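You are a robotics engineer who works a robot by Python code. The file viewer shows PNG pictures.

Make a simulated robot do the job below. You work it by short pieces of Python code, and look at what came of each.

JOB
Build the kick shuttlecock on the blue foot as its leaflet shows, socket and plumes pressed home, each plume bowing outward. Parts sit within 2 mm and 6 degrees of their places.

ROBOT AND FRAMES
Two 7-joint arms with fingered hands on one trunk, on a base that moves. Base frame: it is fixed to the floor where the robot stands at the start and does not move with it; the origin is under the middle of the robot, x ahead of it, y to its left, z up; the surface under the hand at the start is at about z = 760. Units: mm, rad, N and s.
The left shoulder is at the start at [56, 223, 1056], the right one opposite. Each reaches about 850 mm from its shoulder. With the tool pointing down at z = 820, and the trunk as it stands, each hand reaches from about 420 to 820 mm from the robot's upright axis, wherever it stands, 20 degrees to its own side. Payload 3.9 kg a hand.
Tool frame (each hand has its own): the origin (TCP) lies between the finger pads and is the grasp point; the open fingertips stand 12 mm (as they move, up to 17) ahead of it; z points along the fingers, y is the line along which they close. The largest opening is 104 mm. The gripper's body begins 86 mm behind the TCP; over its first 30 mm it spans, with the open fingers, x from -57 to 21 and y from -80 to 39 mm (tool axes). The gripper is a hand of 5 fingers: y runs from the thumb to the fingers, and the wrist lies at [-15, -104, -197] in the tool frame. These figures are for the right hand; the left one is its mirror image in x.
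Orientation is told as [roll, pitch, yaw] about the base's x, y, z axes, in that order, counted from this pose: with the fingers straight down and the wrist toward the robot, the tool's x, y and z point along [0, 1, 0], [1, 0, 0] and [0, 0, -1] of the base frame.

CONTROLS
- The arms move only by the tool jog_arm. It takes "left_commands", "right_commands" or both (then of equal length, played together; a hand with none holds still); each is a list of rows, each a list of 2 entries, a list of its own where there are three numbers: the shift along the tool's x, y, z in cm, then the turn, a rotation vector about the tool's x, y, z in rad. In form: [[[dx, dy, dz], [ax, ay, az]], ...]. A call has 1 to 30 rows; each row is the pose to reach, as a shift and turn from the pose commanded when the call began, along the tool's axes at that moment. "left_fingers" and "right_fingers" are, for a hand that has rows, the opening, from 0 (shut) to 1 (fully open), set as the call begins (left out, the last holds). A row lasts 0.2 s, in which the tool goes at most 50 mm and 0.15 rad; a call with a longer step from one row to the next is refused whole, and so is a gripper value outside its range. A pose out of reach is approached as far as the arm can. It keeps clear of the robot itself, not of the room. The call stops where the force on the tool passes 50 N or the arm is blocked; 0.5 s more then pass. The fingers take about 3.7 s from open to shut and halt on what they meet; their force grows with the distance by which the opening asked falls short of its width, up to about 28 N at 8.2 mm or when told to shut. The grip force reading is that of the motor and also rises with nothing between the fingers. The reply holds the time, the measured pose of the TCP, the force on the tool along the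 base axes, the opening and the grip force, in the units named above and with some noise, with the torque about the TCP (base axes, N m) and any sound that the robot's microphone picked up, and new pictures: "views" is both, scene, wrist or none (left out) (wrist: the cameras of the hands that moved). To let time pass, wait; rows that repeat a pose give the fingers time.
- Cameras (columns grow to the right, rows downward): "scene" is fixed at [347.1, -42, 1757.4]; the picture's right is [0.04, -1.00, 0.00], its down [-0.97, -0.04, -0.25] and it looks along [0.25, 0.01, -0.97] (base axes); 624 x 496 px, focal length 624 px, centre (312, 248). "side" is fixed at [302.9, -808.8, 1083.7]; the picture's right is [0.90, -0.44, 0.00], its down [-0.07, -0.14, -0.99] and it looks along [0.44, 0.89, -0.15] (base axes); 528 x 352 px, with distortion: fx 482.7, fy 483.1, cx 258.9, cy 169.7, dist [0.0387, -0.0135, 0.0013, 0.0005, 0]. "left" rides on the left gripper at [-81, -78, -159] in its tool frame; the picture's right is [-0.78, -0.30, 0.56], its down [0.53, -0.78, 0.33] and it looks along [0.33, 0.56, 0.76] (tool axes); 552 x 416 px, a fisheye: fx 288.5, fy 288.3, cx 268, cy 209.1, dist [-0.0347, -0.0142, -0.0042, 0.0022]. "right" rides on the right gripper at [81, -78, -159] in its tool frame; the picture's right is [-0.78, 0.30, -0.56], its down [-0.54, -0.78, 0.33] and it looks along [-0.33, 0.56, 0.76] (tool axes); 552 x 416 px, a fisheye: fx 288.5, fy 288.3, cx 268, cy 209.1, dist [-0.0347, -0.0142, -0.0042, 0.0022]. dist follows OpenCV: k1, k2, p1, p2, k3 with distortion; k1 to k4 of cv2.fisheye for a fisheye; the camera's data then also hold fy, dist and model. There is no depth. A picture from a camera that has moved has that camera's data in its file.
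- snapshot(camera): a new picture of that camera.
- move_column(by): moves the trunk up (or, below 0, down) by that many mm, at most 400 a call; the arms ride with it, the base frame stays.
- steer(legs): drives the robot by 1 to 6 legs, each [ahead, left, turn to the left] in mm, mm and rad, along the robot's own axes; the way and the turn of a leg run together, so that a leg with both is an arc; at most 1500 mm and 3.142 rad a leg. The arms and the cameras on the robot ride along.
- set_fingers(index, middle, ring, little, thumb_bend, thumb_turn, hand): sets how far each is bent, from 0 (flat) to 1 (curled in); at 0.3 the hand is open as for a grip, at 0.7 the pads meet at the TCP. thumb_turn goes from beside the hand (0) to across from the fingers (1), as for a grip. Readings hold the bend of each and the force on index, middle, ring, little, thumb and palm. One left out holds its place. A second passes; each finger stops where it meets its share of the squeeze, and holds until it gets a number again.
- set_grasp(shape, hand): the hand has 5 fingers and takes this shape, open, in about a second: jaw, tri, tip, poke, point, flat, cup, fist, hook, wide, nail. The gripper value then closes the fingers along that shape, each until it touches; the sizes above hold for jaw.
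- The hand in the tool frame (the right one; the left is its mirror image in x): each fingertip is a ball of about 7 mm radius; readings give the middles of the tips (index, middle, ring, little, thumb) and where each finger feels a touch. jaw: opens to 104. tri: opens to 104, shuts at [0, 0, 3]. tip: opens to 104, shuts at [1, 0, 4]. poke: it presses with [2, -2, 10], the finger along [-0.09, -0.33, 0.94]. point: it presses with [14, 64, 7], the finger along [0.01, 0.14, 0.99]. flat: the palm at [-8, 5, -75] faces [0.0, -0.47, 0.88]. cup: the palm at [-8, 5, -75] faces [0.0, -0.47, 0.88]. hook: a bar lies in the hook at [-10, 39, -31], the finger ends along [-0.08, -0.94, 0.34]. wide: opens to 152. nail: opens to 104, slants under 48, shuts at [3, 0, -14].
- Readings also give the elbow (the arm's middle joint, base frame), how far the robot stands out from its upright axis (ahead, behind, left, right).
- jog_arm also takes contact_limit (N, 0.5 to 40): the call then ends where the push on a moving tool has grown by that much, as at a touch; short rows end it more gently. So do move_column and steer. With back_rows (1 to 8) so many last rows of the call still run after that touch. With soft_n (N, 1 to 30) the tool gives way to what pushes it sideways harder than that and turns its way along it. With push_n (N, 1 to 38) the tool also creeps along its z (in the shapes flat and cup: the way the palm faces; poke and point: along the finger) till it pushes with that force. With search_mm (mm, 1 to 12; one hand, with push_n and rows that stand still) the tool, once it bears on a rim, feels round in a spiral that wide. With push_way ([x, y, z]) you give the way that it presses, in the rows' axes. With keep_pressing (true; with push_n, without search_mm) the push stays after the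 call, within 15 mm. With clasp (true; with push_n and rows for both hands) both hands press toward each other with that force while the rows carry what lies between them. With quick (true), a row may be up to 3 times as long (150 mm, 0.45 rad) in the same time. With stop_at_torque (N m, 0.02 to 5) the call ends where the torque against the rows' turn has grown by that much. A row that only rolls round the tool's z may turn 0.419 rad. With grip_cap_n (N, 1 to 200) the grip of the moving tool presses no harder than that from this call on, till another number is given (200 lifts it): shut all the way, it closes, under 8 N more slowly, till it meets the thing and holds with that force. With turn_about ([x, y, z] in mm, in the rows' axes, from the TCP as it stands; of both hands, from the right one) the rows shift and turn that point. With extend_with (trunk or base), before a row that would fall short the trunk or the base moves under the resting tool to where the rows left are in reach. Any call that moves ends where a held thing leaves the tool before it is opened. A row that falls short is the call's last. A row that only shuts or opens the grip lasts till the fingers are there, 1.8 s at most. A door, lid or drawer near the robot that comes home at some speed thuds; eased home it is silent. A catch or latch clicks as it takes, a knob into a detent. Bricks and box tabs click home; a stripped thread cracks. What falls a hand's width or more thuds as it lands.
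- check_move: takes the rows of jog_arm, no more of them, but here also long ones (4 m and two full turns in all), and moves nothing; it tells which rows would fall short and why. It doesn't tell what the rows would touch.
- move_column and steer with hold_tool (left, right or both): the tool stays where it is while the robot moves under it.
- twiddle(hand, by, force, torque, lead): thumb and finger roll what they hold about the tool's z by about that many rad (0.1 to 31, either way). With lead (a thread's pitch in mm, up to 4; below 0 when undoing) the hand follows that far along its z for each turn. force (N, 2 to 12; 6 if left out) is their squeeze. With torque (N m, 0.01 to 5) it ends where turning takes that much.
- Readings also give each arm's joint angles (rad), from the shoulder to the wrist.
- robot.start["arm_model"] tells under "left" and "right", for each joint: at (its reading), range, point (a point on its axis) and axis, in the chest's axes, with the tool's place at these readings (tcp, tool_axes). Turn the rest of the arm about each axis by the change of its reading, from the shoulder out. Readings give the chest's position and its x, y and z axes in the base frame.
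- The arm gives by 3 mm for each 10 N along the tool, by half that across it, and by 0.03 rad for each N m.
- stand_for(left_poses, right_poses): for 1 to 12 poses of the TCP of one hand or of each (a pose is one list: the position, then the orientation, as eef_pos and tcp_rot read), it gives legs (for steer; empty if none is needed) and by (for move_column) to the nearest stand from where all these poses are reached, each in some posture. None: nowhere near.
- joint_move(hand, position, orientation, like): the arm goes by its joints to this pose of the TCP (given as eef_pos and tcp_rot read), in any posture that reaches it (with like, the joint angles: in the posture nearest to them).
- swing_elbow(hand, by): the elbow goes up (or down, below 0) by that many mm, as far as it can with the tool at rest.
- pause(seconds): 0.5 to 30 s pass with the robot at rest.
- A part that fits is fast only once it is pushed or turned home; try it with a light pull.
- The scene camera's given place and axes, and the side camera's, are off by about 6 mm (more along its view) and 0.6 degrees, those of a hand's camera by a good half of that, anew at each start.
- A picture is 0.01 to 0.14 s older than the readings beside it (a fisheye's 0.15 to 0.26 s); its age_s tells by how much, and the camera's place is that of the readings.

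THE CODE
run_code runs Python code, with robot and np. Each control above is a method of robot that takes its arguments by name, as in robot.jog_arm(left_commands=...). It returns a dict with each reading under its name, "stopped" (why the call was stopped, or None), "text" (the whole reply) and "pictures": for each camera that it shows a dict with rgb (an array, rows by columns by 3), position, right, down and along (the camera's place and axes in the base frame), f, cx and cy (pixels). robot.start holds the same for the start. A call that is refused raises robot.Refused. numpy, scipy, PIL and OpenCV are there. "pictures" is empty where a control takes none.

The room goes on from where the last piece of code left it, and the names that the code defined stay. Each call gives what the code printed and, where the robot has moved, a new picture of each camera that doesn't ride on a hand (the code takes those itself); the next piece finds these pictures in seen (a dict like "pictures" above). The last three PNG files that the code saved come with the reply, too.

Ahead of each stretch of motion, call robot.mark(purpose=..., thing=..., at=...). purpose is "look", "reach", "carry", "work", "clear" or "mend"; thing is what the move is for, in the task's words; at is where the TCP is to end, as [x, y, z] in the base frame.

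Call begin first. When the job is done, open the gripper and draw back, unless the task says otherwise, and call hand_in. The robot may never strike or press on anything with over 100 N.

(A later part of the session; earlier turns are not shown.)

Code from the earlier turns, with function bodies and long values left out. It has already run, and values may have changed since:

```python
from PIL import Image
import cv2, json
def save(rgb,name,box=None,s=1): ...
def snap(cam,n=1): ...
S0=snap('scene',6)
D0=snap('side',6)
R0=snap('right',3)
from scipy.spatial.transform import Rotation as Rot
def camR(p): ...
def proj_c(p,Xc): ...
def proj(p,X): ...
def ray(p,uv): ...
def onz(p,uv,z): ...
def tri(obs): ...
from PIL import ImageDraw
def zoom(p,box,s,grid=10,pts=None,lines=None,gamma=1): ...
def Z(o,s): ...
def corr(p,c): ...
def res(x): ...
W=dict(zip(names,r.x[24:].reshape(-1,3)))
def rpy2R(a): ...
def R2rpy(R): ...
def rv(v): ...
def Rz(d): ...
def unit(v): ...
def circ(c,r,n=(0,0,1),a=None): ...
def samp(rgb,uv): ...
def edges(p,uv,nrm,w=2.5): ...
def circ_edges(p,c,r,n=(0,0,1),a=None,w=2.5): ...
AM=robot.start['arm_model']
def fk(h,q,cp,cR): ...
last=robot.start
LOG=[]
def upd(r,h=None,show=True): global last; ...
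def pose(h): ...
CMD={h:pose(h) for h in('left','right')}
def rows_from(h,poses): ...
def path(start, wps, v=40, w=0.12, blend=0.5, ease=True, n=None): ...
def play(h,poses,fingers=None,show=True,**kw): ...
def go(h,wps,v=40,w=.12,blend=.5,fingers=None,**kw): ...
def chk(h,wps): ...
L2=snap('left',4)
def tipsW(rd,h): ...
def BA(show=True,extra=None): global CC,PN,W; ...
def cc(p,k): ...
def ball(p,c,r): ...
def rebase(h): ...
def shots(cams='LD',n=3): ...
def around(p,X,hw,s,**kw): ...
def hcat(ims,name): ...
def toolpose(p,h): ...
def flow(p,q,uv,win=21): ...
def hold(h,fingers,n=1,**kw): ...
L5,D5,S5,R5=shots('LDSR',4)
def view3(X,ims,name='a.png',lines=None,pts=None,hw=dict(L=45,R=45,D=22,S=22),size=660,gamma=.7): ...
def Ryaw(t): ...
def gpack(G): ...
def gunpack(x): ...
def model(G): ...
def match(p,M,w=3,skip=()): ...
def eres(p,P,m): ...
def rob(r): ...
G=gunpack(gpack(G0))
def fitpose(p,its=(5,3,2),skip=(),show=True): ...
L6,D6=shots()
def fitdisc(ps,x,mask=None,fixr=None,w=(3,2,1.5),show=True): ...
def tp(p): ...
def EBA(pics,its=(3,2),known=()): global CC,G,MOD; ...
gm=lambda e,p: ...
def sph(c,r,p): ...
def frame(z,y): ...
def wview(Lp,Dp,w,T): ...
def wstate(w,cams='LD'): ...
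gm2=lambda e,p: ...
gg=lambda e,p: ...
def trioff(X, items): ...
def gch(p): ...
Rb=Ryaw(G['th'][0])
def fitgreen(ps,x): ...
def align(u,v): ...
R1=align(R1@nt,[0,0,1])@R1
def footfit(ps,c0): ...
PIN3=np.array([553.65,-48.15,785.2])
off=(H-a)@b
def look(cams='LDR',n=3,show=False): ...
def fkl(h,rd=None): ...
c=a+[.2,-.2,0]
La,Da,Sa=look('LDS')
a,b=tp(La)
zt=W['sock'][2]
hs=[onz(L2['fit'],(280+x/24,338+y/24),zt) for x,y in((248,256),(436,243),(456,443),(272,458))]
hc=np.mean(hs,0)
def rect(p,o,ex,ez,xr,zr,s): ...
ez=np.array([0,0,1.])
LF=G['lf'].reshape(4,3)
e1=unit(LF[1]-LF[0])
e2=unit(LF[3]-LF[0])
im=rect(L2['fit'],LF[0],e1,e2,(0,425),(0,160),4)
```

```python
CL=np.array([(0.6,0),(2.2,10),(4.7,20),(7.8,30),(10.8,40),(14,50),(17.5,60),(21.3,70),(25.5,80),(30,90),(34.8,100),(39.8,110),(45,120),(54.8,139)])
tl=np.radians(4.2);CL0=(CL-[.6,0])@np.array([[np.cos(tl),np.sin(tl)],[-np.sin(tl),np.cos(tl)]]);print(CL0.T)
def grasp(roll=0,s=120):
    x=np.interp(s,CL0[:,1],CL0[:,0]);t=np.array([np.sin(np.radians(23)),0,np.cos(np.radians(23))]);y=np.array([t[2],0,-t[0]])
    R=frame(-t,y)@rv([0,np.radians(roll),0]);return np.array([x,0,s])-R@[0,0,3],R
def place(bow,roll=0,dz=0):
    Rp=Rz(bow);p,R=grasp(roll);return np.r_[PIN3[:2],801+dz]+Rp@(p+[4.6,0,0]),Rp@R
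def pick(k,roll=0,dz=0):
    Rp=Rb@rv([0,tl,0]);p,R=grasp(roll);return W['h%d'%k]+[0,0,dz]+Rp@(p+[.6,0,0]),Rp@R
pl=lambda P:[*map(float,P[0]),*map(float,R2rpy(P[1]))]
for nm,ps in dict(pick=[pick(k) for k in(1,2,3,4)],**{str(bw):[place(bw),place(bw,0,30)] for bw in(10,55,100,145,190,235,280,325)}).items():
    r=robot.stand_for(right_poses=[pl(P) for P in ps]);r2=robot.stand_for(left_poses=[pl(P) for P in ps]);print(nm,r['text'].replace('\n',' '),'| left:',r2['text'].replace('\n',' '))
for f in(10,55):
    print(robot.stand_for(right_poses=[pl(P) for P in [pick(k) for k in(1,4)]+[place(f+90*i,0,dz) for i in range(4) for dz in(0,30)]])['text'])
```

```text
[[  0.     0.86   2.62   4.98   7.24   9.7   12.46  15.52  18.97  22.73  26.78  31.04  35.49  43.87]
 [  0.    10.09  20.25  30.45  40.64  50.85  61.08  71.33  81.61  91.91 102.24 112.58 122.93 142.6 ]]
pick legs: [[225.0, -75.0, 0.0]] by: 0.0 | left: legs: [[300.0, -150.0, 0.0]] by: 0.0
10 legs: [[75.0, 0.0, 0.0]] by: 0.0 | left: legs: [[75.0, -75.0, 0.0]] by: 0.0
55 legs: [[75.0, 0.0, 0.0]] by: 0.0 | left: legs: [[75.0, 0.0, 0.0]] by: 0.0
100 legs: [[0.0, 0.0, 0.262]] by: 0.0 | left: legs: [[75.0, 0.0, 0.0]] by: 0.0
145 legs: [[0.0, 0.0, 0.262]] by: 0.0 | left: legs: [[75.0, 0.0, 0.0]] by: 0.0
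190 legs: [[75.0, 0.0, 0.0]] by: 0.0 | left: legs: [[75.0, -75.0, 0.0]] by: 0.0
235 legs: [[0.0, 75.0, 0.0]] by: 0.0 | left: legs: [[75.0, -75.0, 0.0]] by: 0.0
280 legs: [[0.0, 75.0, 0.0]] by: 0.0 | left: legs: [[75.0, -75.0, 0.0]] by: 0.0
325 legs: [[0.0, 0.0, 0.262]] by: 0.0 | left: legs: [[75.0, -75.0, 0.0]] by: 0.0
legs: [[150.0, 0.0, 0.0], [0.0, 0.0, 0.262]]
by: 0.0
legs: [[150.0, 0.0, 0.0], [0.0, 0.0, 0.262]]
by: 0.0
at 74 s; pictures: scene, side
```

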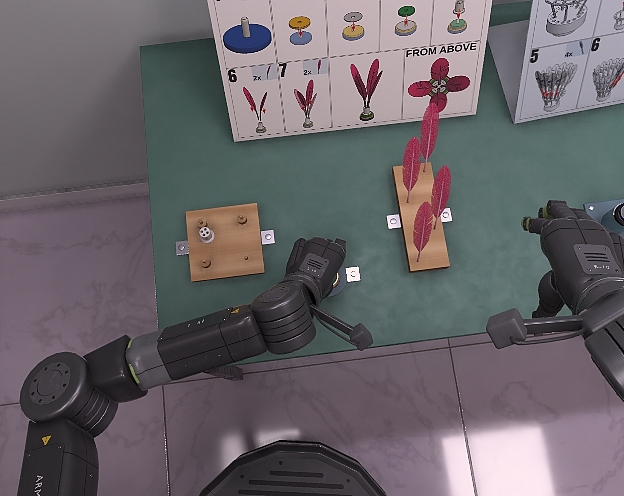

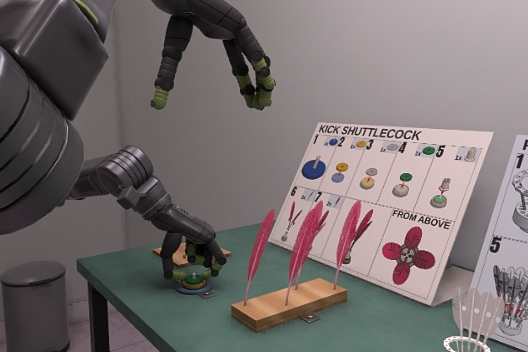

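```python
def mkarm(h):
    m=AM[h];return dict(P=np.array(m['point']),A=np.array([unit(a) for a in m['axis']]),q0=np.array(m['at']),lim=np.array(m['range']),tcp=np.array(m['tcp']),R=np.array(m['tool_axes']).T)
ARM={h:mkarm(h) for h in AM}
def rod(a,t):
    K=np.array([[0,-a[2],a[1]],[a[2],0,-a[0]],[-a[1],a[0],0]]);return np.eye(3)+np.sin(t)*K+(1-np.cos(t))*K@K
def fkj(h,q):
    m=ARM[h];R=np.eye(3);t=np.zeros(3);ps=[];ax=[]
    for i in range(7):
        p=m['P'][i];ps.append(R@p+t);ax.append(R@m['A'][i]);Ri=rod(m['A'][i],q[i]-m['q0'][i]);t=t+R@(p-Ri@p);R=R@Ri
    x=R@m['tcp']+t;ps=np.array(ps);ax=np.array(ax)
    return x,R@m['R'],np.r_[np.cross(ax,x-ps).T/300,ax.T],ps
def ik(h,P,ch,q,its=60,null=True):
    cp,cR=ch;p=(P[0]-cp)@cR;Rt=cR.T@P[1];lim=ARM[h]['lim'];q=np.array(q,float)
    for i in range(its):
        x,R,J,ps=fkj(h,q);E=Rt@R.T;w=np.array([E[2,1]-E[1,2],E[0,2]-E[2,0],E[1,0]-E[0,1]])/2
        e=np.r_[(p-x)/300,w];Ji=J.T@np.linalg.inv(J@J.T+1e-3*np.eye(6));dq=Ji@e
        if null and i<its-5:
            g=np.exp(-(q-lim[:,0])/.25)-np.exp(-(lim[:,1]-q)/.25);v=np.linalg.svd(J)[2][-1];dq+=v*np.clip(v@g*.5,-.05,.05)
        q=np.clip(q+dq*min(1,.3/max(abs(dq).max(),1e-9)),lim[:,0],lim[:,1])
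    x,R,J,ps=fkj(h,q);err=np.linalg.norm(p-x)+300*Rot.from_matrix(Rt@R.T).magnitude()
    return q,err,min((q-lim[:,0]).min(),(lim[:,1]-q).min()),cp+ps@cR.T
cp0=np.array(last['chest position']);cR0=np.array(last['chest axes']).T
def chest(dx,dy,t,up): return Rz(t)@cp0+[dx,dy,up],Rz(t)@cR0
qA=np.array(last['right_joint angles']);qB=qA.copy();qB[4]+=np.pi;qB[5]*=-1;qB[6]+=np.pi
for st in[(150,0,0,0),(150,0,0,200),(120,0,15,200),(160,60,0,200)]:
    ch=chest(*st);print(st)
    for nm,q0,seq in(('A',qA,[10,55,10,-35,-80,-125,-170,-215,-260]),('B',qB,[10,-35,-80,-125,-80,-35,10,55,100,145,190])):
        q=q0;o=[]
        for k in(1,4,1):
            q,e,m,ps=ik('right',pick(k,0,20),ch,q);o.append(f'p{k}:{m:.2f}/{e:.0f}/el{q[3]:.2f}')
        print('  ',nm,o,q);o=[]
        for bw in seq:
            q,e,m,ps=ik('right',place(bw,0,20),ch,q);o.append(f'{bw}:{m:.2f}/{e:.0f}/{q[5]:.2f},{q[6]:.1f}')
        print('     ',' '.join(o))
```

```text
(150, 0, 0, 0)
   A ['p1:0.55/0/el1.77', 'p4:0.20/0/el0.93', 'p1:0.55/0/el1.77'] [ 2.07  0.77 -1.76  1.77 -1.45  1.46 -2.33]
      10:0.60/0/1.41,-2.0 55:0.29/0/1.41,-2.7 10:0.60/0/1.41,-2.0 -35:0.50/0/1.51,-1.2 -80:0.43/0/1.58,-0.4 -125:0.43/0/1.58,0.4 -170:0.51/0/1.50,1.3 -215:0.63/0/1.37,2.0 -260:0.35/0/1.08,2.7
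   B ['p1:0.54/0/el1.77', 'p4:0.53/0/el0.93', 'p1:0.55/0/el1.77'] [ 2.06  0.77 -1.76  1.77  1.69 -1.46  0.81]
      10:0.59/0/-1.42,1.2 -35:0.49/0/-1.51,2.0 -80:0.29/0/-1.50,2.7 -125:0.00/7/-1.11,3.0 -80:0.29/0/-1.50,2.7 -35:0.49/0/-1.51,2.0 10:0.59/0/-1.42,1.2 55:0.66/0/-1.35,0.4 100:0.65/0/-1.36,-0.3 145:0.56/0/-1.44,-1.1 190:0.46/0/-1.55,-1.8
(150, 0, 0, 200)
   A ['p1:0.73/0/el1.74', 'p4:0.20/0/el0.88', 'p1:0.74/0/el1.74'] [ 1.58  0.76 -1.74  1.74 -1.86  1.22 -2.27]
      10:0.68/0/1.28,-1.8 55:0.38/0/1.09,-2.6 10:0.68/0/1.27,-1.8 -35:0.61/0/1.40,-1.0 -80:0.54/0/1.46,-0.2 -125:0.52/0/1.44,0.6 -170:0.56/0/1.36,1.4 -215:0.63/0/1.26,2.1 -260:0.20/0/1.44,2.8
   B ['p1:0.70/0/el1.74', 'p4:0.76/0/el0.88', 'p1:0.74/0/el1.74'] [ 1.51  0.77 -1.64  1.74  1.24 -1.27  0.86]
      10:0.68/0/-1.31,1.3 -35:0.58/0/-1.43,2.1 -80:0.11/0/-1.63,2.9 -125:0.00/241/-1.66,3.0 -80:0.11/0/-1.63,2.9 -35:0.58/0/-1.43,2.1 10:0.68/0/-1.31,1.3 55:0.72/0/-1.22,0.5 100:0.70/0/-1.22,-0.3 145:0.63/0/-1.28,-1.0 190:0.56/0/-1.37,-1.8
(120, 0, 15, 200)
   A ['p1:0.66/0/el1.85', 'p4:0.28/0/el1.08', 'p1:0.66/0/el1.85'] [ 1.49  1.12 -1.64  1.85 -1.89  1.22 -2.25]
      10:0.55/0/1.30,-1.8 55:0.44/0/1.12,-2.6 10:0.55/0/1.30,-1.8 -35:0.48/0/1.44,-1.0 -80:0.41/0/1.51,-0.2 -125:0.39/0/1.47,0.6 -170:0.43/0/1.37,1.4 -215:0.50/0/1.26,2.2 -260:0.17/0/1.52,2.8
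   B ['p1:0.66/0/el1.85', 'p4:0.75/0/el1.08', 'p1:0.66/0/el1.85'] [ 1.39  1.12 -1.52  1.85  1.22 -1.26  0.87]
      10:0.55/0/-1.34,1.3 -35:0.48/0/-1.46,2.1 -80:0.08/0/-1.68,2.9 -125:0.00/249/-1.79,3.0 -80:0.08/0/-1.68,2.9 -35:0.48/0/-1.46,2.1 10:0.55/0/-1.32,1.3 55:0.58/0/-1.23,0.5 100:0.56/0/-1.21,-0.2 145:0.50/0/-1.28,-1.0 190:0.43/0/-1.38,-1.7
(160, 60, 0, 200)
   A ['p1:0.60/0/el1.78', 'p4:0.13/0/el0.95', 'p1:0.61/0/el1.78'] [ 1.57  0.92 -1.72  1.78 -1.85  1.19 -2.39]
      10:0.56/0/1.27,-1.9 55:0.33/0/1.06,-2.7 10:0.56/0/1.27,-1.9 -35:0.49/0/1.41,-1.1 -80:0.42/0/1.48,-0.3 -125:0.39/0/1.47,0.5 -170:0.42/0/1.38,1.3 -215:0.49/0/1.27,2.1 -260:0.23/0/1.39,2.8
   B ['p1:0.70/0/el1.78', 'p4:0.76/0/el0.95', 'p1:0.73/0/el1.78'] [ 1.47  0.93 -1.59  1.78  1.25 -1.26  0.73]
      10:0.56/0/-1.31,1.2 -35:0.49/0/-1.43,2.0 -80:0.18/0/-1.61,2.8 -125:0.00/204/-1.86,3.0 -80:0.18/0/-1.61,2.8 -35:0.49/0/-1.43,2.0 10:0.56/0/-1.30,1.2 55:0.59/0/-1.22,0.4 100:0.56/0/-1.22,-0.3 145:0.49/0/-1.29,-1.1 190:0.42/0/-1.39,-1.8
at 74 s; pictures: none, as the robot has not moved
```

```python
SK=np.array([613.22,152.4,792.45])
RS=rpy2R([0,0,np.radians(-32)])
gs=SK-[0,0,9.5-3]+.5*RS[:,0]+.3*RS[:,1]
c=tp(La)[0];CMD['left']=(c,R1)
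robot.mark(purpose='clear',thing='green disc',at=(c+[0,0,45]).tolist())
r=play('left',[(c+[0,0,z],R1) for z in(.3,.8,1.5,4,12,26,39,45)],fingers=.42,show=False)
robot.mark(purpose='reach',thing='socket',at=gs.tolist())
r=upd(robot.set_grasp(shape='tip',hand='left'),'left',False)
r=go('left',[(gs+[-3,-10,40],RS),(gs+[0,0,22],RS)],v=[20,7],fingers=.27)
La,Da,Ra,Sa=look('LDRS',4);PRE=[La,Da,Sa,Ra]
a,b=tp(La);print(a,CMD['left'][0],(SK-a)@b);T=a+np.array(last['left_fingertips'])[[0,4]]@b.T
view3(SK,[La,Da],lines=[circ(SK,8.5),circ(SK-[0,0,22.7],12.5)],pts=T)
view3(PIN3,PRE,'b.png',pts=[PIN3],hw=dict(L=20,D=14,R=14,S=14),size=420)
```

```text
t 81.9 stopped: None | [("left joints allow a turn about the tool's z of", [1.571, -2.618])]
left pos [613.8, 152.9, 809.4] rot [-0.004, 0.002, -0.555] F [0.1, 1.0, 0.1] T [0.01, 0.0, -0.01] w 28.4 gf 0.0 ff [0.0, 0.0, 0.1, 0.0, 0.0, 0.0]
   tips [[0.0, 21.0, 3.7], [9.0, -3.6, -47.0], [24.9, -7.1, -55.1], [35.6, -7.3, -61.5], [0.3, -22.9, 3.5]] bend [0.59, 0.93, 0.95, 0.96, 0.58, 1.0] q [1.302, 0.67, -1.075, 1.545, 1.096, -1.136, 0.218]
[614.87 153.15 808.83] [613.74 152.67 807.95] [-1.44 -0.99 16.39]
at 82 s; pictures: scene, side, a.png, b.png
```

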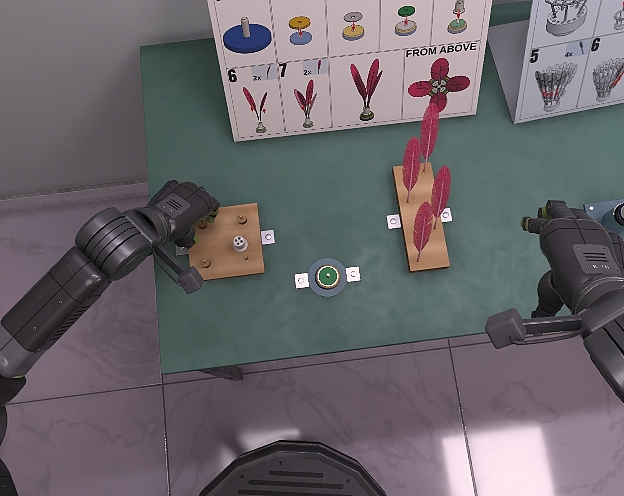

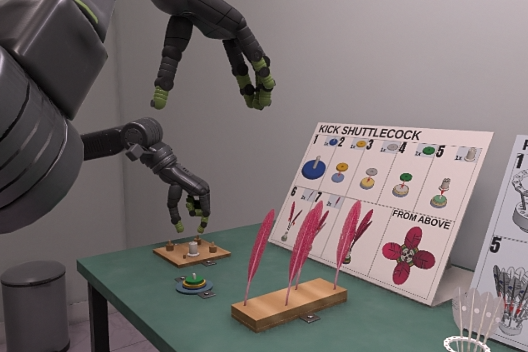

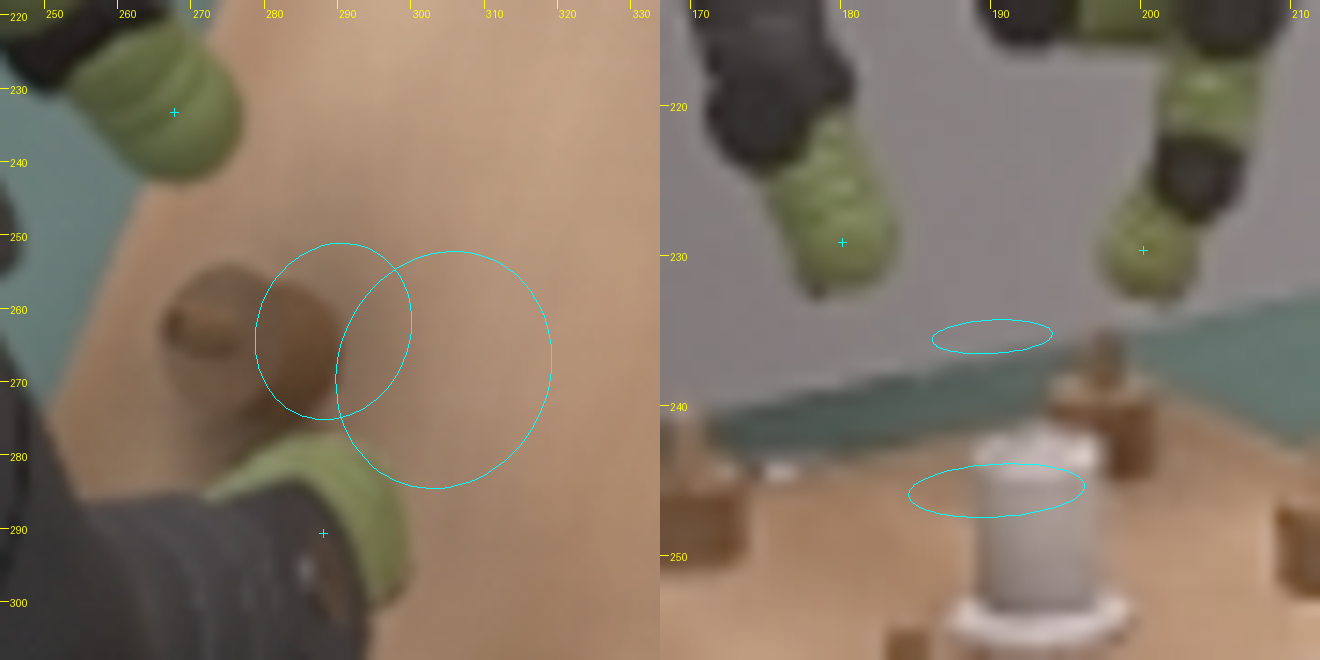

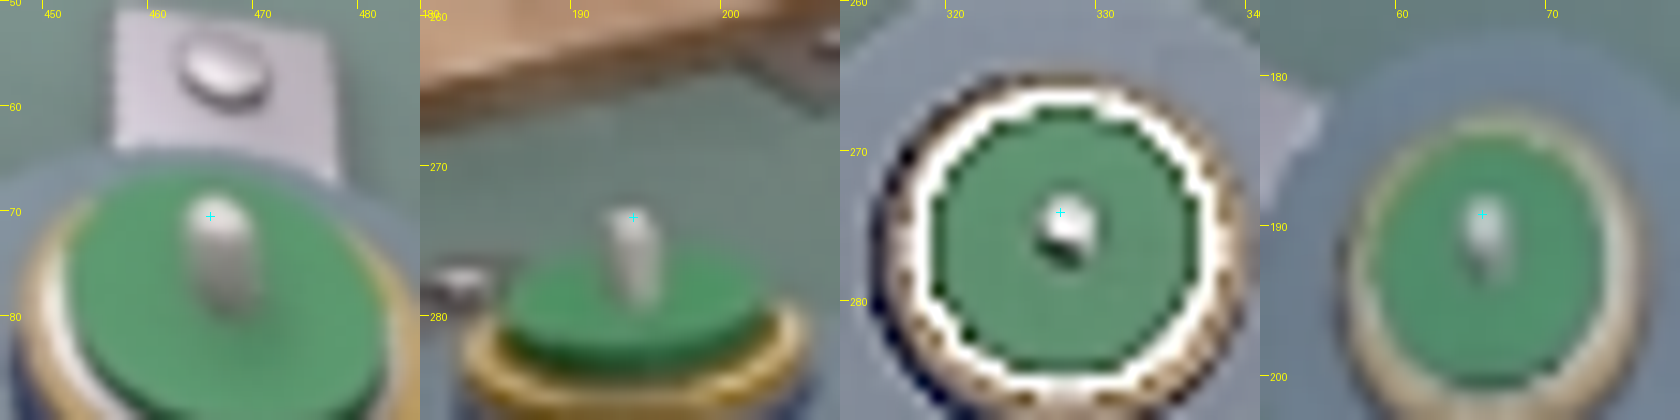

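```python
SK2,e=tri([(Da['fit'],np.array([193.1,243.2])),(Sa['fit'],np.array([239,241.5]))]);print(SK2,e)
view3(SK2,[La,Da,Sa],pts=[SK2],hw=dict(L=20,D=14,S=10),size=560)
df=np.abs(Sa['rgb'].astype(int)-S0['rgb']).max(2);Image.fromarray(np.hstack([Sa['rgb'],np.repeat(np.clip(df*3,0,255).astype(np.uint8)[...,None],3,2)])).resize((1872,744)).save('b.png')
print([ (l['stopped'],l['left_ft_force'],[k for k in l if 'sound' in k or 'hear' in k]) for l in LOG[-4:]])
```

```text
[600.05  95.95 792.56] [-0.3   0.08  0.07 -0.24]
[(None, [0.1, -0.7, -0.9], []), (None, [-0.7, 0.5, -0.4], []), (None, [1.2, -0.5, 0.5], []), (None, [0.1, 1.0, 0.1], [])]
at 82 s; pictures: a.png, b.png
```

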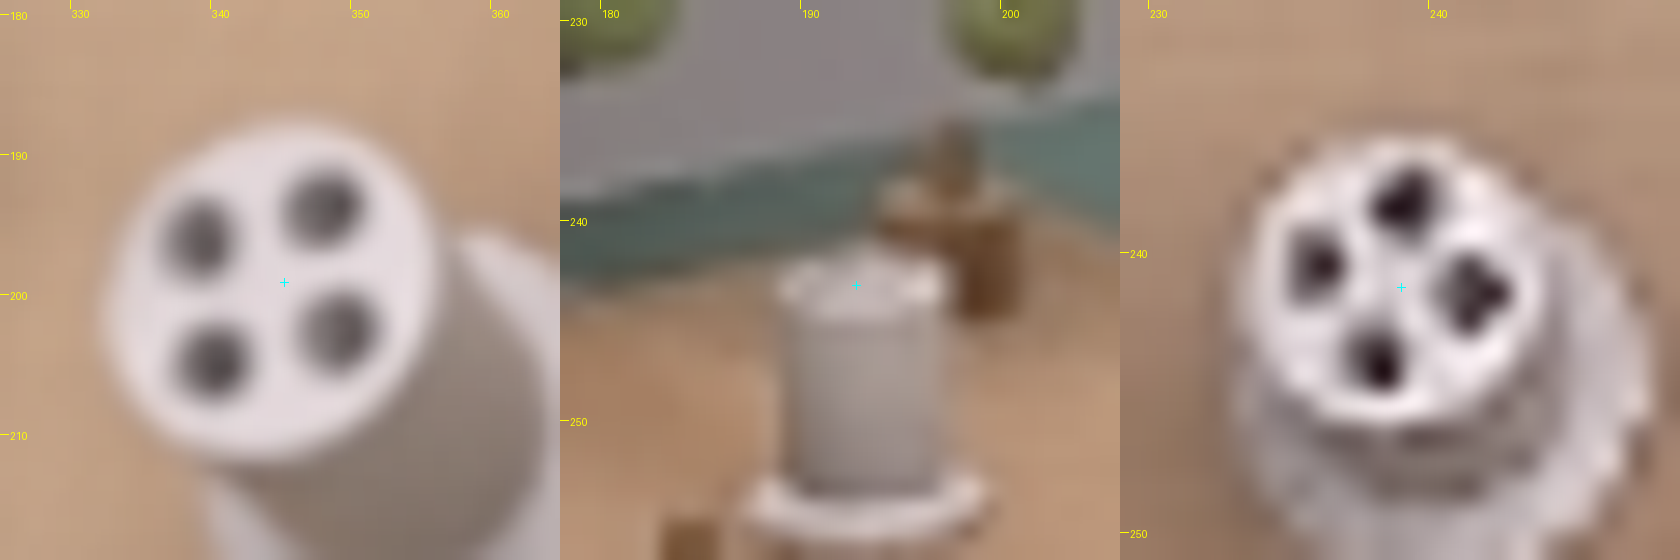

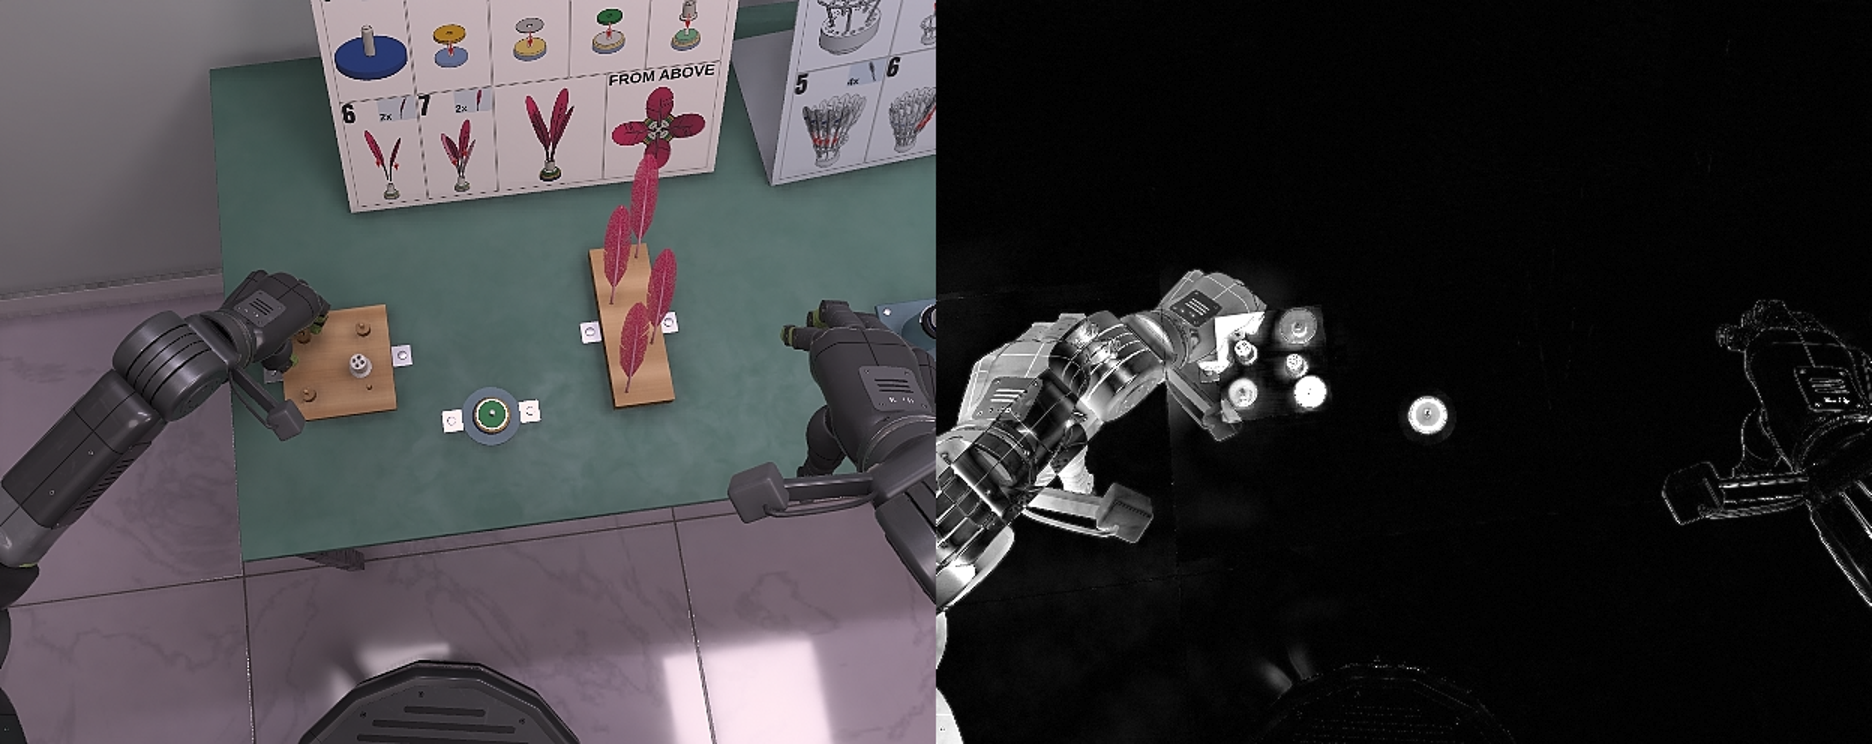

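```python
SK,e=trioff(SK2,[(La,(-15/14,4/14)),(Da,(.3,.05)),(Sa,(-9/28,-7/28))]);print(SK,e)
RS=rpy2R([0,0,np.radians(-25)])
gs=SK-[0,0,9.5-3]+.5*RS[:,0]+.3*RS[:,1]
robot.mark(purpose='reach',thing='socket',at=gs.tolist())
r=go('left',[(gs+[0,0,23],RS),(gs+[0,0,17],RS)],v=[18,6],blend=.4,show=False)
La,Da=look('LD');a,b=tp(La);print(a,CMD['left'][0],(SK-a)@b);T=a+np.array(last['left_fingertips'])[[0,4]]@b.T
view3(SK,[La,Da],lines=[circ(SK,8.5),circ(SK-[0,0,22.7],12.5)],pts=T)
```

```text
[600.73  96.41 792.35] [ 0.04  0.05 -0.05 -0.06  0.08 -0.14]
[602.3   96.97 803.92] [601.22  96.74 802.85] [-1.16 -1.2  11.58]
at 84 s; pictures: scene, side, a.png
```

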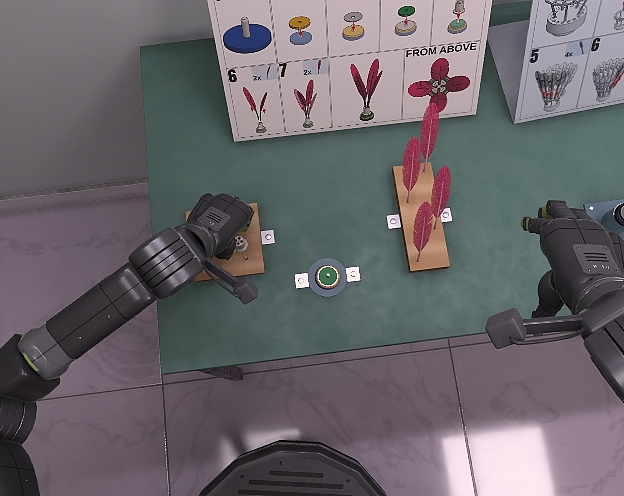

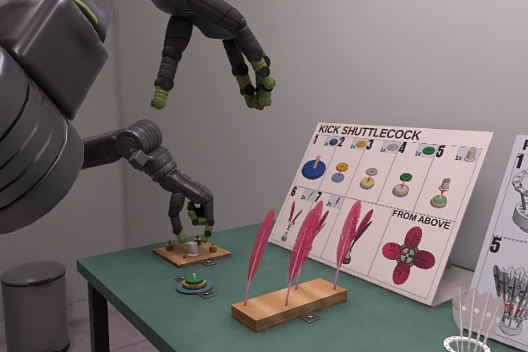

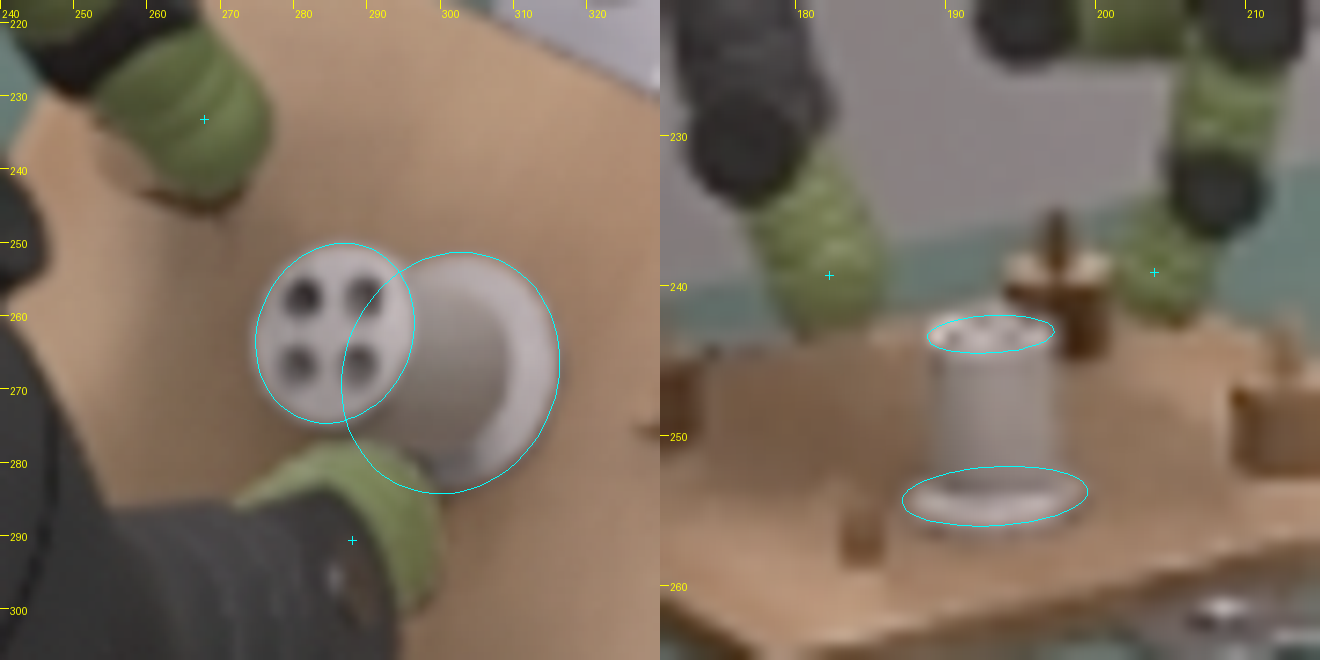

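```python
c=CMD['left'][0]+[-.9,-.2,0]
r=play('left',[(c+[0,0,-z],RS) for z in(3,8,13,16.5,17.8)],fingers=.22,show=False)
r=hold('left',0,1,grip_cap_n=12)
La,Da=look('LD');a,b=tp(La);off=(SK-a)@b;print(off);Lg=La
ff=last['left_finger forces']
RS2=Rz(-35)@RS
if ff[0]>5 and ff[4]>5 and last['left_grip_width']>10:
    c=CMD['left'][0].copy();tgt=np.r_[PIN3[:2],785.4+3.5+25.1]-RS2@off
    robot.mark(purpose='carry',thing='socket',at=(tgt-[0,0,12]).tolist())
    r=go('left',[(c+[0,0,18],RS),(c*.85+tgt*.15+[0,0,36],Rz(-5)@RS),(tgt+[0,0,15],RS2),(tgt,RS2)],v=[10,16,24,6],w=.1)
La,Da,Ra=look('LDR',4);a,b=tp(La);X=a+b@off;print(X)
view3(X-[0,0,12],[La,Da,Ra],lines=[circ(X,8.5),circ(X-[0,0,22.7],12.5)],pts=[PIN3,X],hw=dict(L=30,D=18,R=16),size=560)
view3(SK-[0,0,12],[Lg],'b.png',lines=[circ(SK,8.5),circ(SK-[0,0,22.7],12.5)],hw=dict(L=30),size=560)
```

```text
t 86.2 stopped: None | [('left_mean force', [0.39, 0.21, -0.01]), ('left_touch', [[-0.8, 8.0, 3.7], None, None, None, [0.1, -9.2, 3.0]]), ('right_mean force', [0.09, 0.05, -0.05]), ("left joints allow a turn about the tool's z of", [1.745, -2.443])]
left pos [600.3, 96.4, 786.8] rot [-0.002, 0.0, -0.434] F [-0.2, 0.5, -0.3] T [0.03, -0.01, -0.02] w 12.8 gf 12.1 ff [11.1, 0.1, 0.0, 0.0, 11.1, 0.0]
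   tips [[-0.8, 12.3, 4.4], [9.3, -4.0, -52.8], [25.0, -7.1, -60.0], [35.7, -7.3, -66.6], [-0.3, -14.2, 3.0]] bend [0.66, 0.97, 0.99, 1.0, 0.65, 1.0] q [1.262, 0.562, -1.121, 1.611, 0.869, -1.185, 0.518]
[-0.37 -0.04 -6.76]
t 89.4 stopped: None | [('left_touch', [[-1.0, 7.7, 3.8], None, None, None, [0.0, -8.5, 2.3]]), ("left joints allow a turn about the tool's z of", [1.396, -2.618])]
left pos [553.8, -48.9, 807.7] rot [0.0, 0.003, -1.049] F [-0.8, 0.3, -0.2] T [-0.01, 0.01, -0.02] w 12.7 gf 12.0 ff [11.2, 0.0, 0.1, 0.2, 11.1, 0.0]
   tips [[-0.8, 12.3, 4.4], [8.0, -1.4, -57.9], [24.8, -4.7, -66.1], [36.7, -5.7, -69.6], [-0.3, -14.2, 3.0]] bend [0.66, 1.0, 1.0, 1.0, 0.65, 1.0] q [1.346, 0.295, -1.166, 1.482, 1.157, -1.161, 0.016]
[553.63 -48.1  814.33]
at 89 s; pictures: scene, side, a.png, b.png
```

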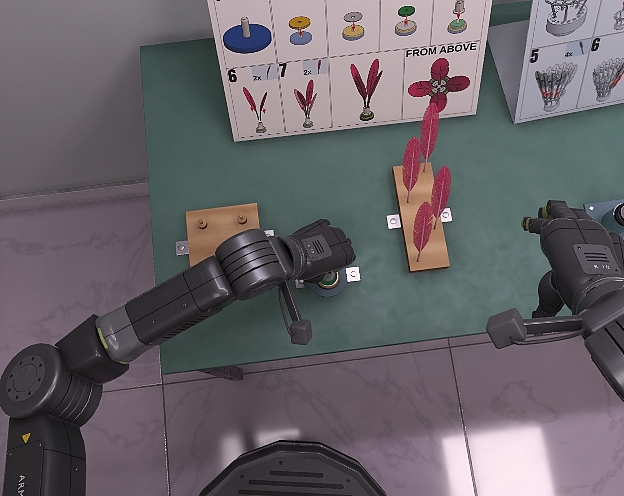

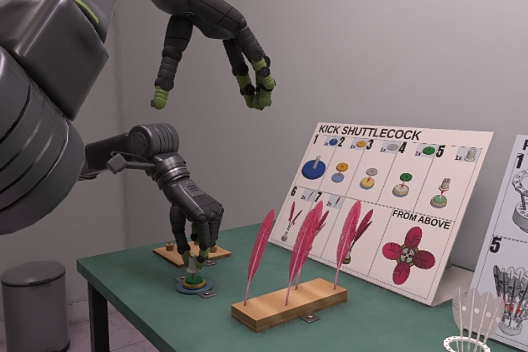

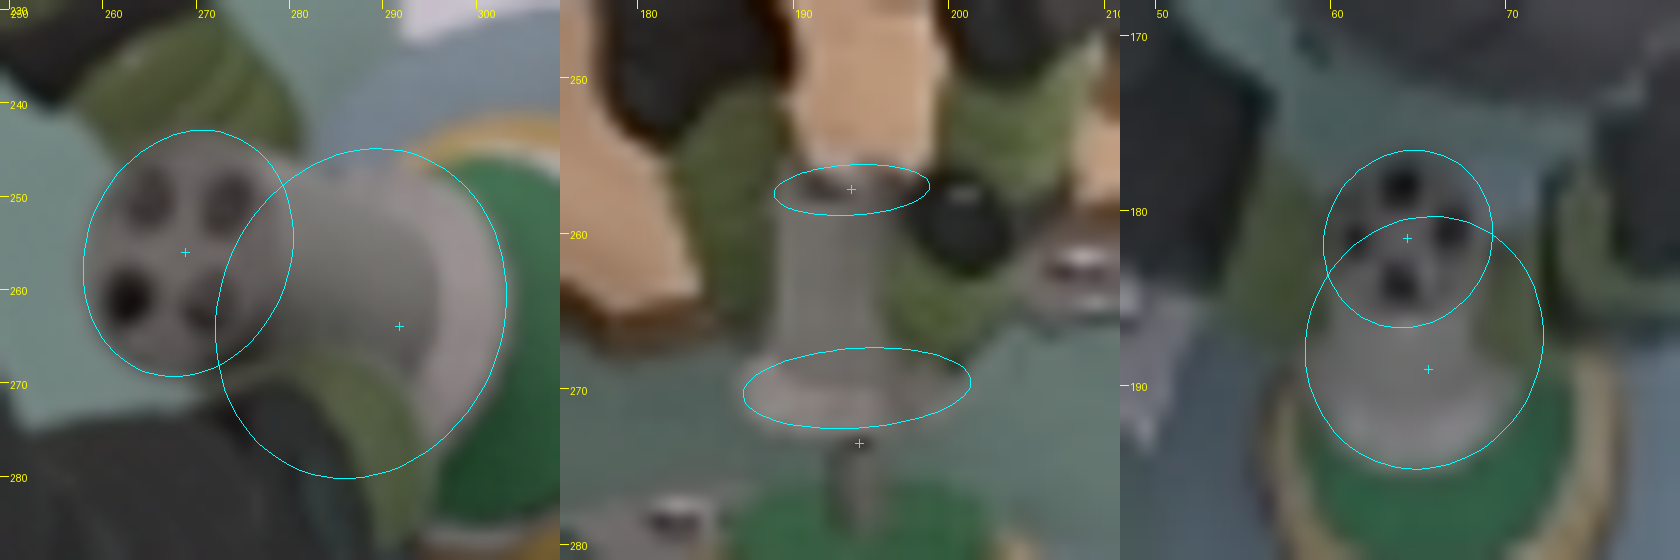

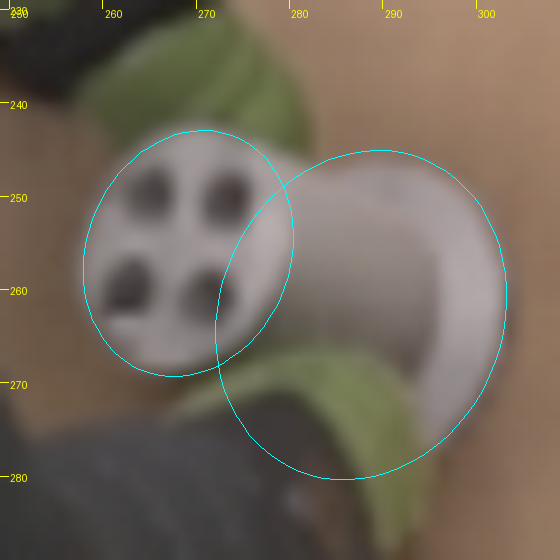

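```python
c=CMD['left'][0]+[.2,-.45,0]
robot.mark(purpose='work',thing='socket',at=(c-[0,0,13]).tolist())
r=play('left',[(c+[0,0,-z],RS2) for z in(1.5,3,4,5,6,7.5,9,10.5,12,13.5)],contact_limit=3)
La,Da=look('LD',3);a,b=tp(La);X=a+b@off;print(X,'bottom',X[2]-25.1)
view3(X-[0,0,12],[La,Da],lines=[circ(X,8.5),circ(X-[0,0,22.7],12.5)],pts=[PIN3,X],hw=dict(L=30,D=18,R=16))
```

```text
t 91.7 stopped: None | [('left_touch', [[-0.6, 7.9, 4.4], None, None, None, [-1.6, -7.4, 2.8]]), ("left joints allow a turn about the tool's z of", [1.396, -2.618])]
left pos [555.0, -48.6, 794.5] rot [0.0, 0.003, -1.049] F [1.1, -0.5, 1.2] T [-0.01, 0.02, -0.01] w 13.8 gf 11.7 ff [11.3, 0.0, 0.0, 0.0, 11.3, 0.0]
   tips [[-0.8, 12.3, 4.4], [8.0, -1.4, -57.9], [24.8, -4.7, -66.1], [36.7, -5.7, -69.6], [-0.4, -13.4, 2.6]] bend [0.66, 1.0, 1.0, 1.0, 0.65, 1.0] q [1.323, 0.293, -1.173, 1.473, 1.143, -1.14, 0.007]
[553.78 -48.49 802.71] bottom 777.6135101160953
at 92 s; pictures: scene, side, a.png
```

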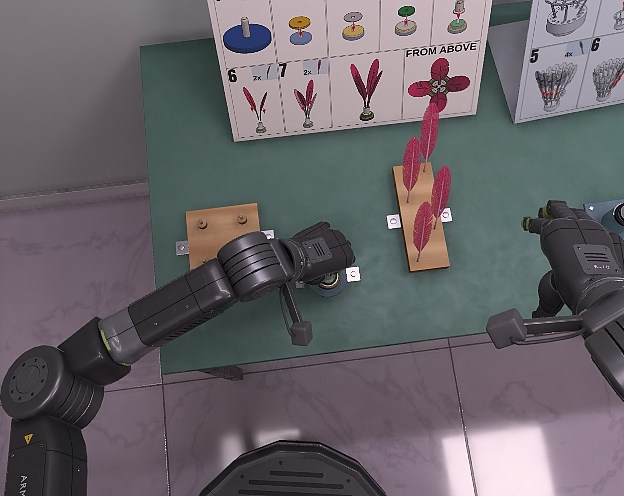

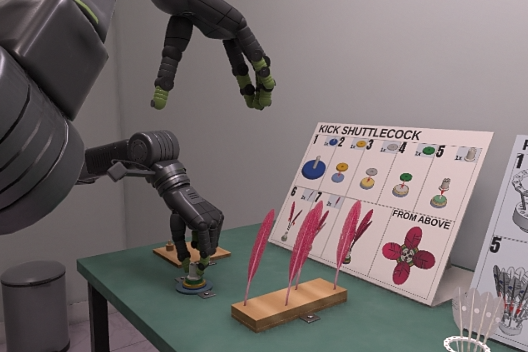

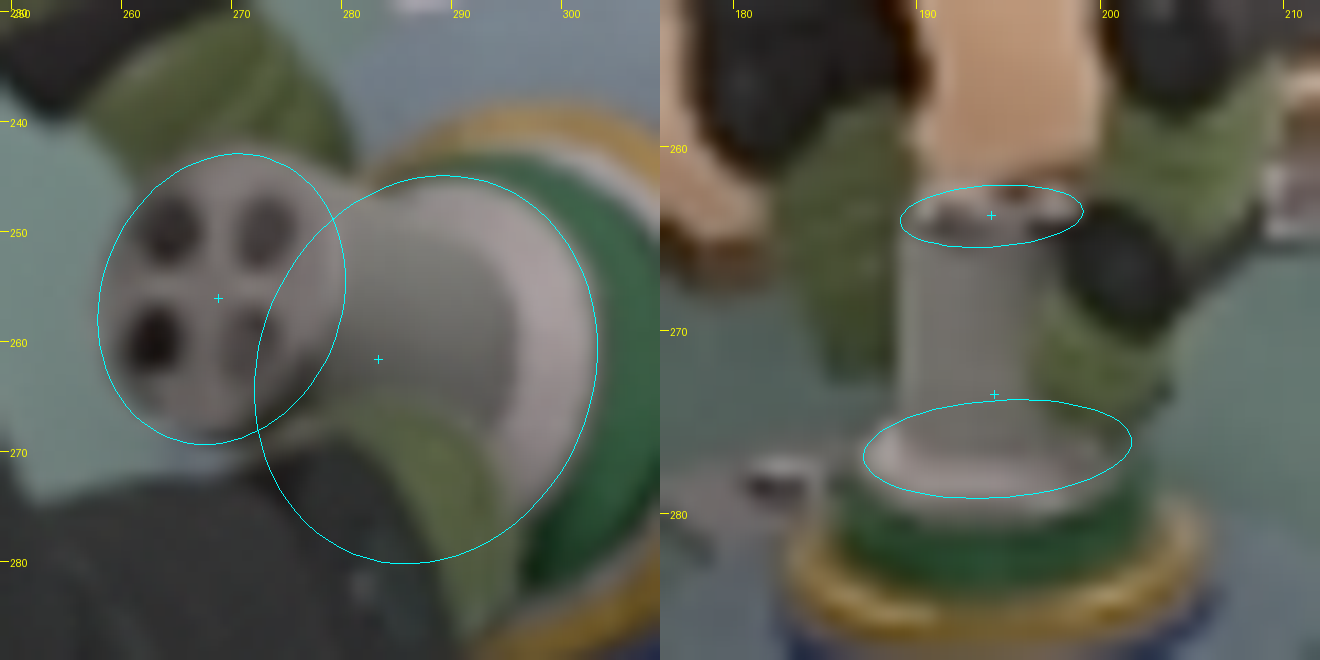

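```python
c=CMD['left'][0].copy();z0=fkl('left')[0]
r=play('left',[(c+[0,0,-z],RS2) for z in(0.2,.6,1.4,2.4,3.4,4.4,5.4,6.4,7.2)],fingers=0,grip_cap_n=22,contact_limit=16)
print([l for l in r['text'].split('\n') if not l.startswith(('left','right'))])
La,Da=look('LD',3);a,b=tp(La);X=a+b@off;print(X,'bottom',X[2]-25.1,fkl('left')[0]-z0)
view3(X-[0,0,12],[La,Da],lines=[circ(X,8.5),circ(X-[0,0,22.7],12.5)],pts=[PIN3,X],hw=dict(L=30,D=18,R=16))
```

```text
t 93.7 stopped: None | [('left_touch', [[-0.9, 7.5, 4.1], None, None, None, [0.2, -8.3, 2.1]]), ("left joints allow a turn about the tool's z of", [1.396, -2.618]), ('heard', 'snap')]
left pos [553.6, -47.2, 792.6] rot [0.002, 0.0, -1.048] F [-2.0, 1.2, 9.2] T [-0.03, -0.03, 0.02] w 12.0 gf 21.4 ff [20.6, 0.0, 0.1, 0.0, 22.4, 0.0]
   tips [[-0.8, 12.3, 4.4], [8.0, -1.4, -57.9], [24.8, -4.7, -66.1], [36.7, -5.7, -69.6], [-0.9, -13.3, 1.6]] bend [0.66, 1.0, 1.0, 1.0, 0.65, 1.0] q [1.316, 0.295, -1.173, 1.471, 1.138, -1.129, 0.003]
['clock: 93.7', 'trunk travel left (down, up): [-181.0, 211.0]', 'robot x, y, heading: [2.4, 2.2, 0.005]', 'stands out: [620.0, 422.0, 375.0, 544.0]', 'chest position: [17.3, -1.4, 1062.4]', 'chest axes: [[0.9872, 0.0003, -0.1595], [-0.0001, 1.0, 0.0008], [0.1595, -0.0008, 0.9872]]', 'heard: snap']
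[553.29 -48.45 798.66] bottom 773.5596903659228 [ 1.62  0.69 -3.12]
at 94 s; pictures: scene, side, a.png
```

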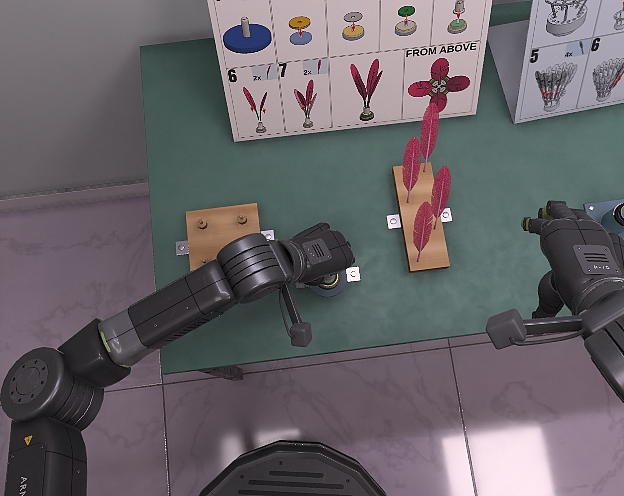

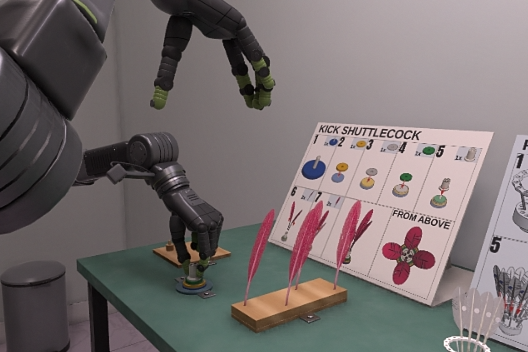

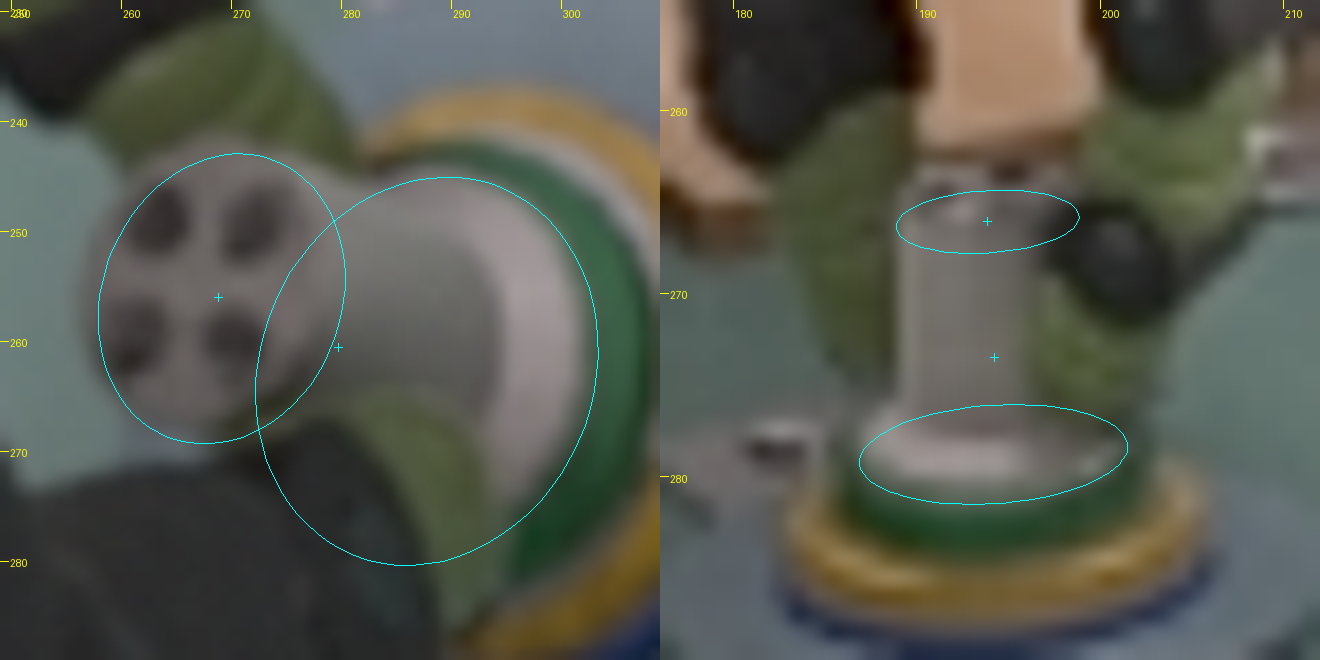

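```python
Dp=Da
c=CMD['left'][0].copy()
r=play('left',[(c+[0,0,z],RS2) for z in(2.5,5,6.8,8)],grip_cap_n=14)
La,Da=look('LD',3);a,b=tp(La);X=a+b@off;print(X,'bottom',X[2]-25.1,fkl('left')[0]-z0)
view3(PIN3,[La,Da,Dp],pts=[PIN3],lines=[circ(G['foot'][:3],20)],hw=dict(L=35,D=20,R=16),size=560)
```

```text
t 95.0 stopped: None | [('left_touch', [[-1.0, 7.8, 3.5], None, None, None, [0.4, -8.0, 2.6]]), ("left joints allow a turn about the tool's z of", [1.396, -2.618])]
left pos [555.4, -48.2, 794.6] rot [-0.001, 0.003, -1.048] F [1.1, 0.7, -0.3] T [-0.01, 0.01, -0.03] w 12.0 gf 14.1 ff [12.6, 0.1, 0.0, 0.1, 12.5, 0.0]
   tips [[-0.8, 12.3, 4.4], [8.0, -1.4, -57.9], [24.8, -4.7, -66.1], [36.7, -5.7, -69.6], [0.4, -14.7, 2.2]] bend [0.65, 1.0, 1.0, 1.0, 0.65, 1.0] q [1.323, 0.295, -1.171, 1.477, 1.141, -1.141, 0.007]
[553.43 -48.38 800.19] bottom 775.0926882415185 [ 0.86  1.69 -0.23]
at 95 s; pictures: scene, side, a.png
```

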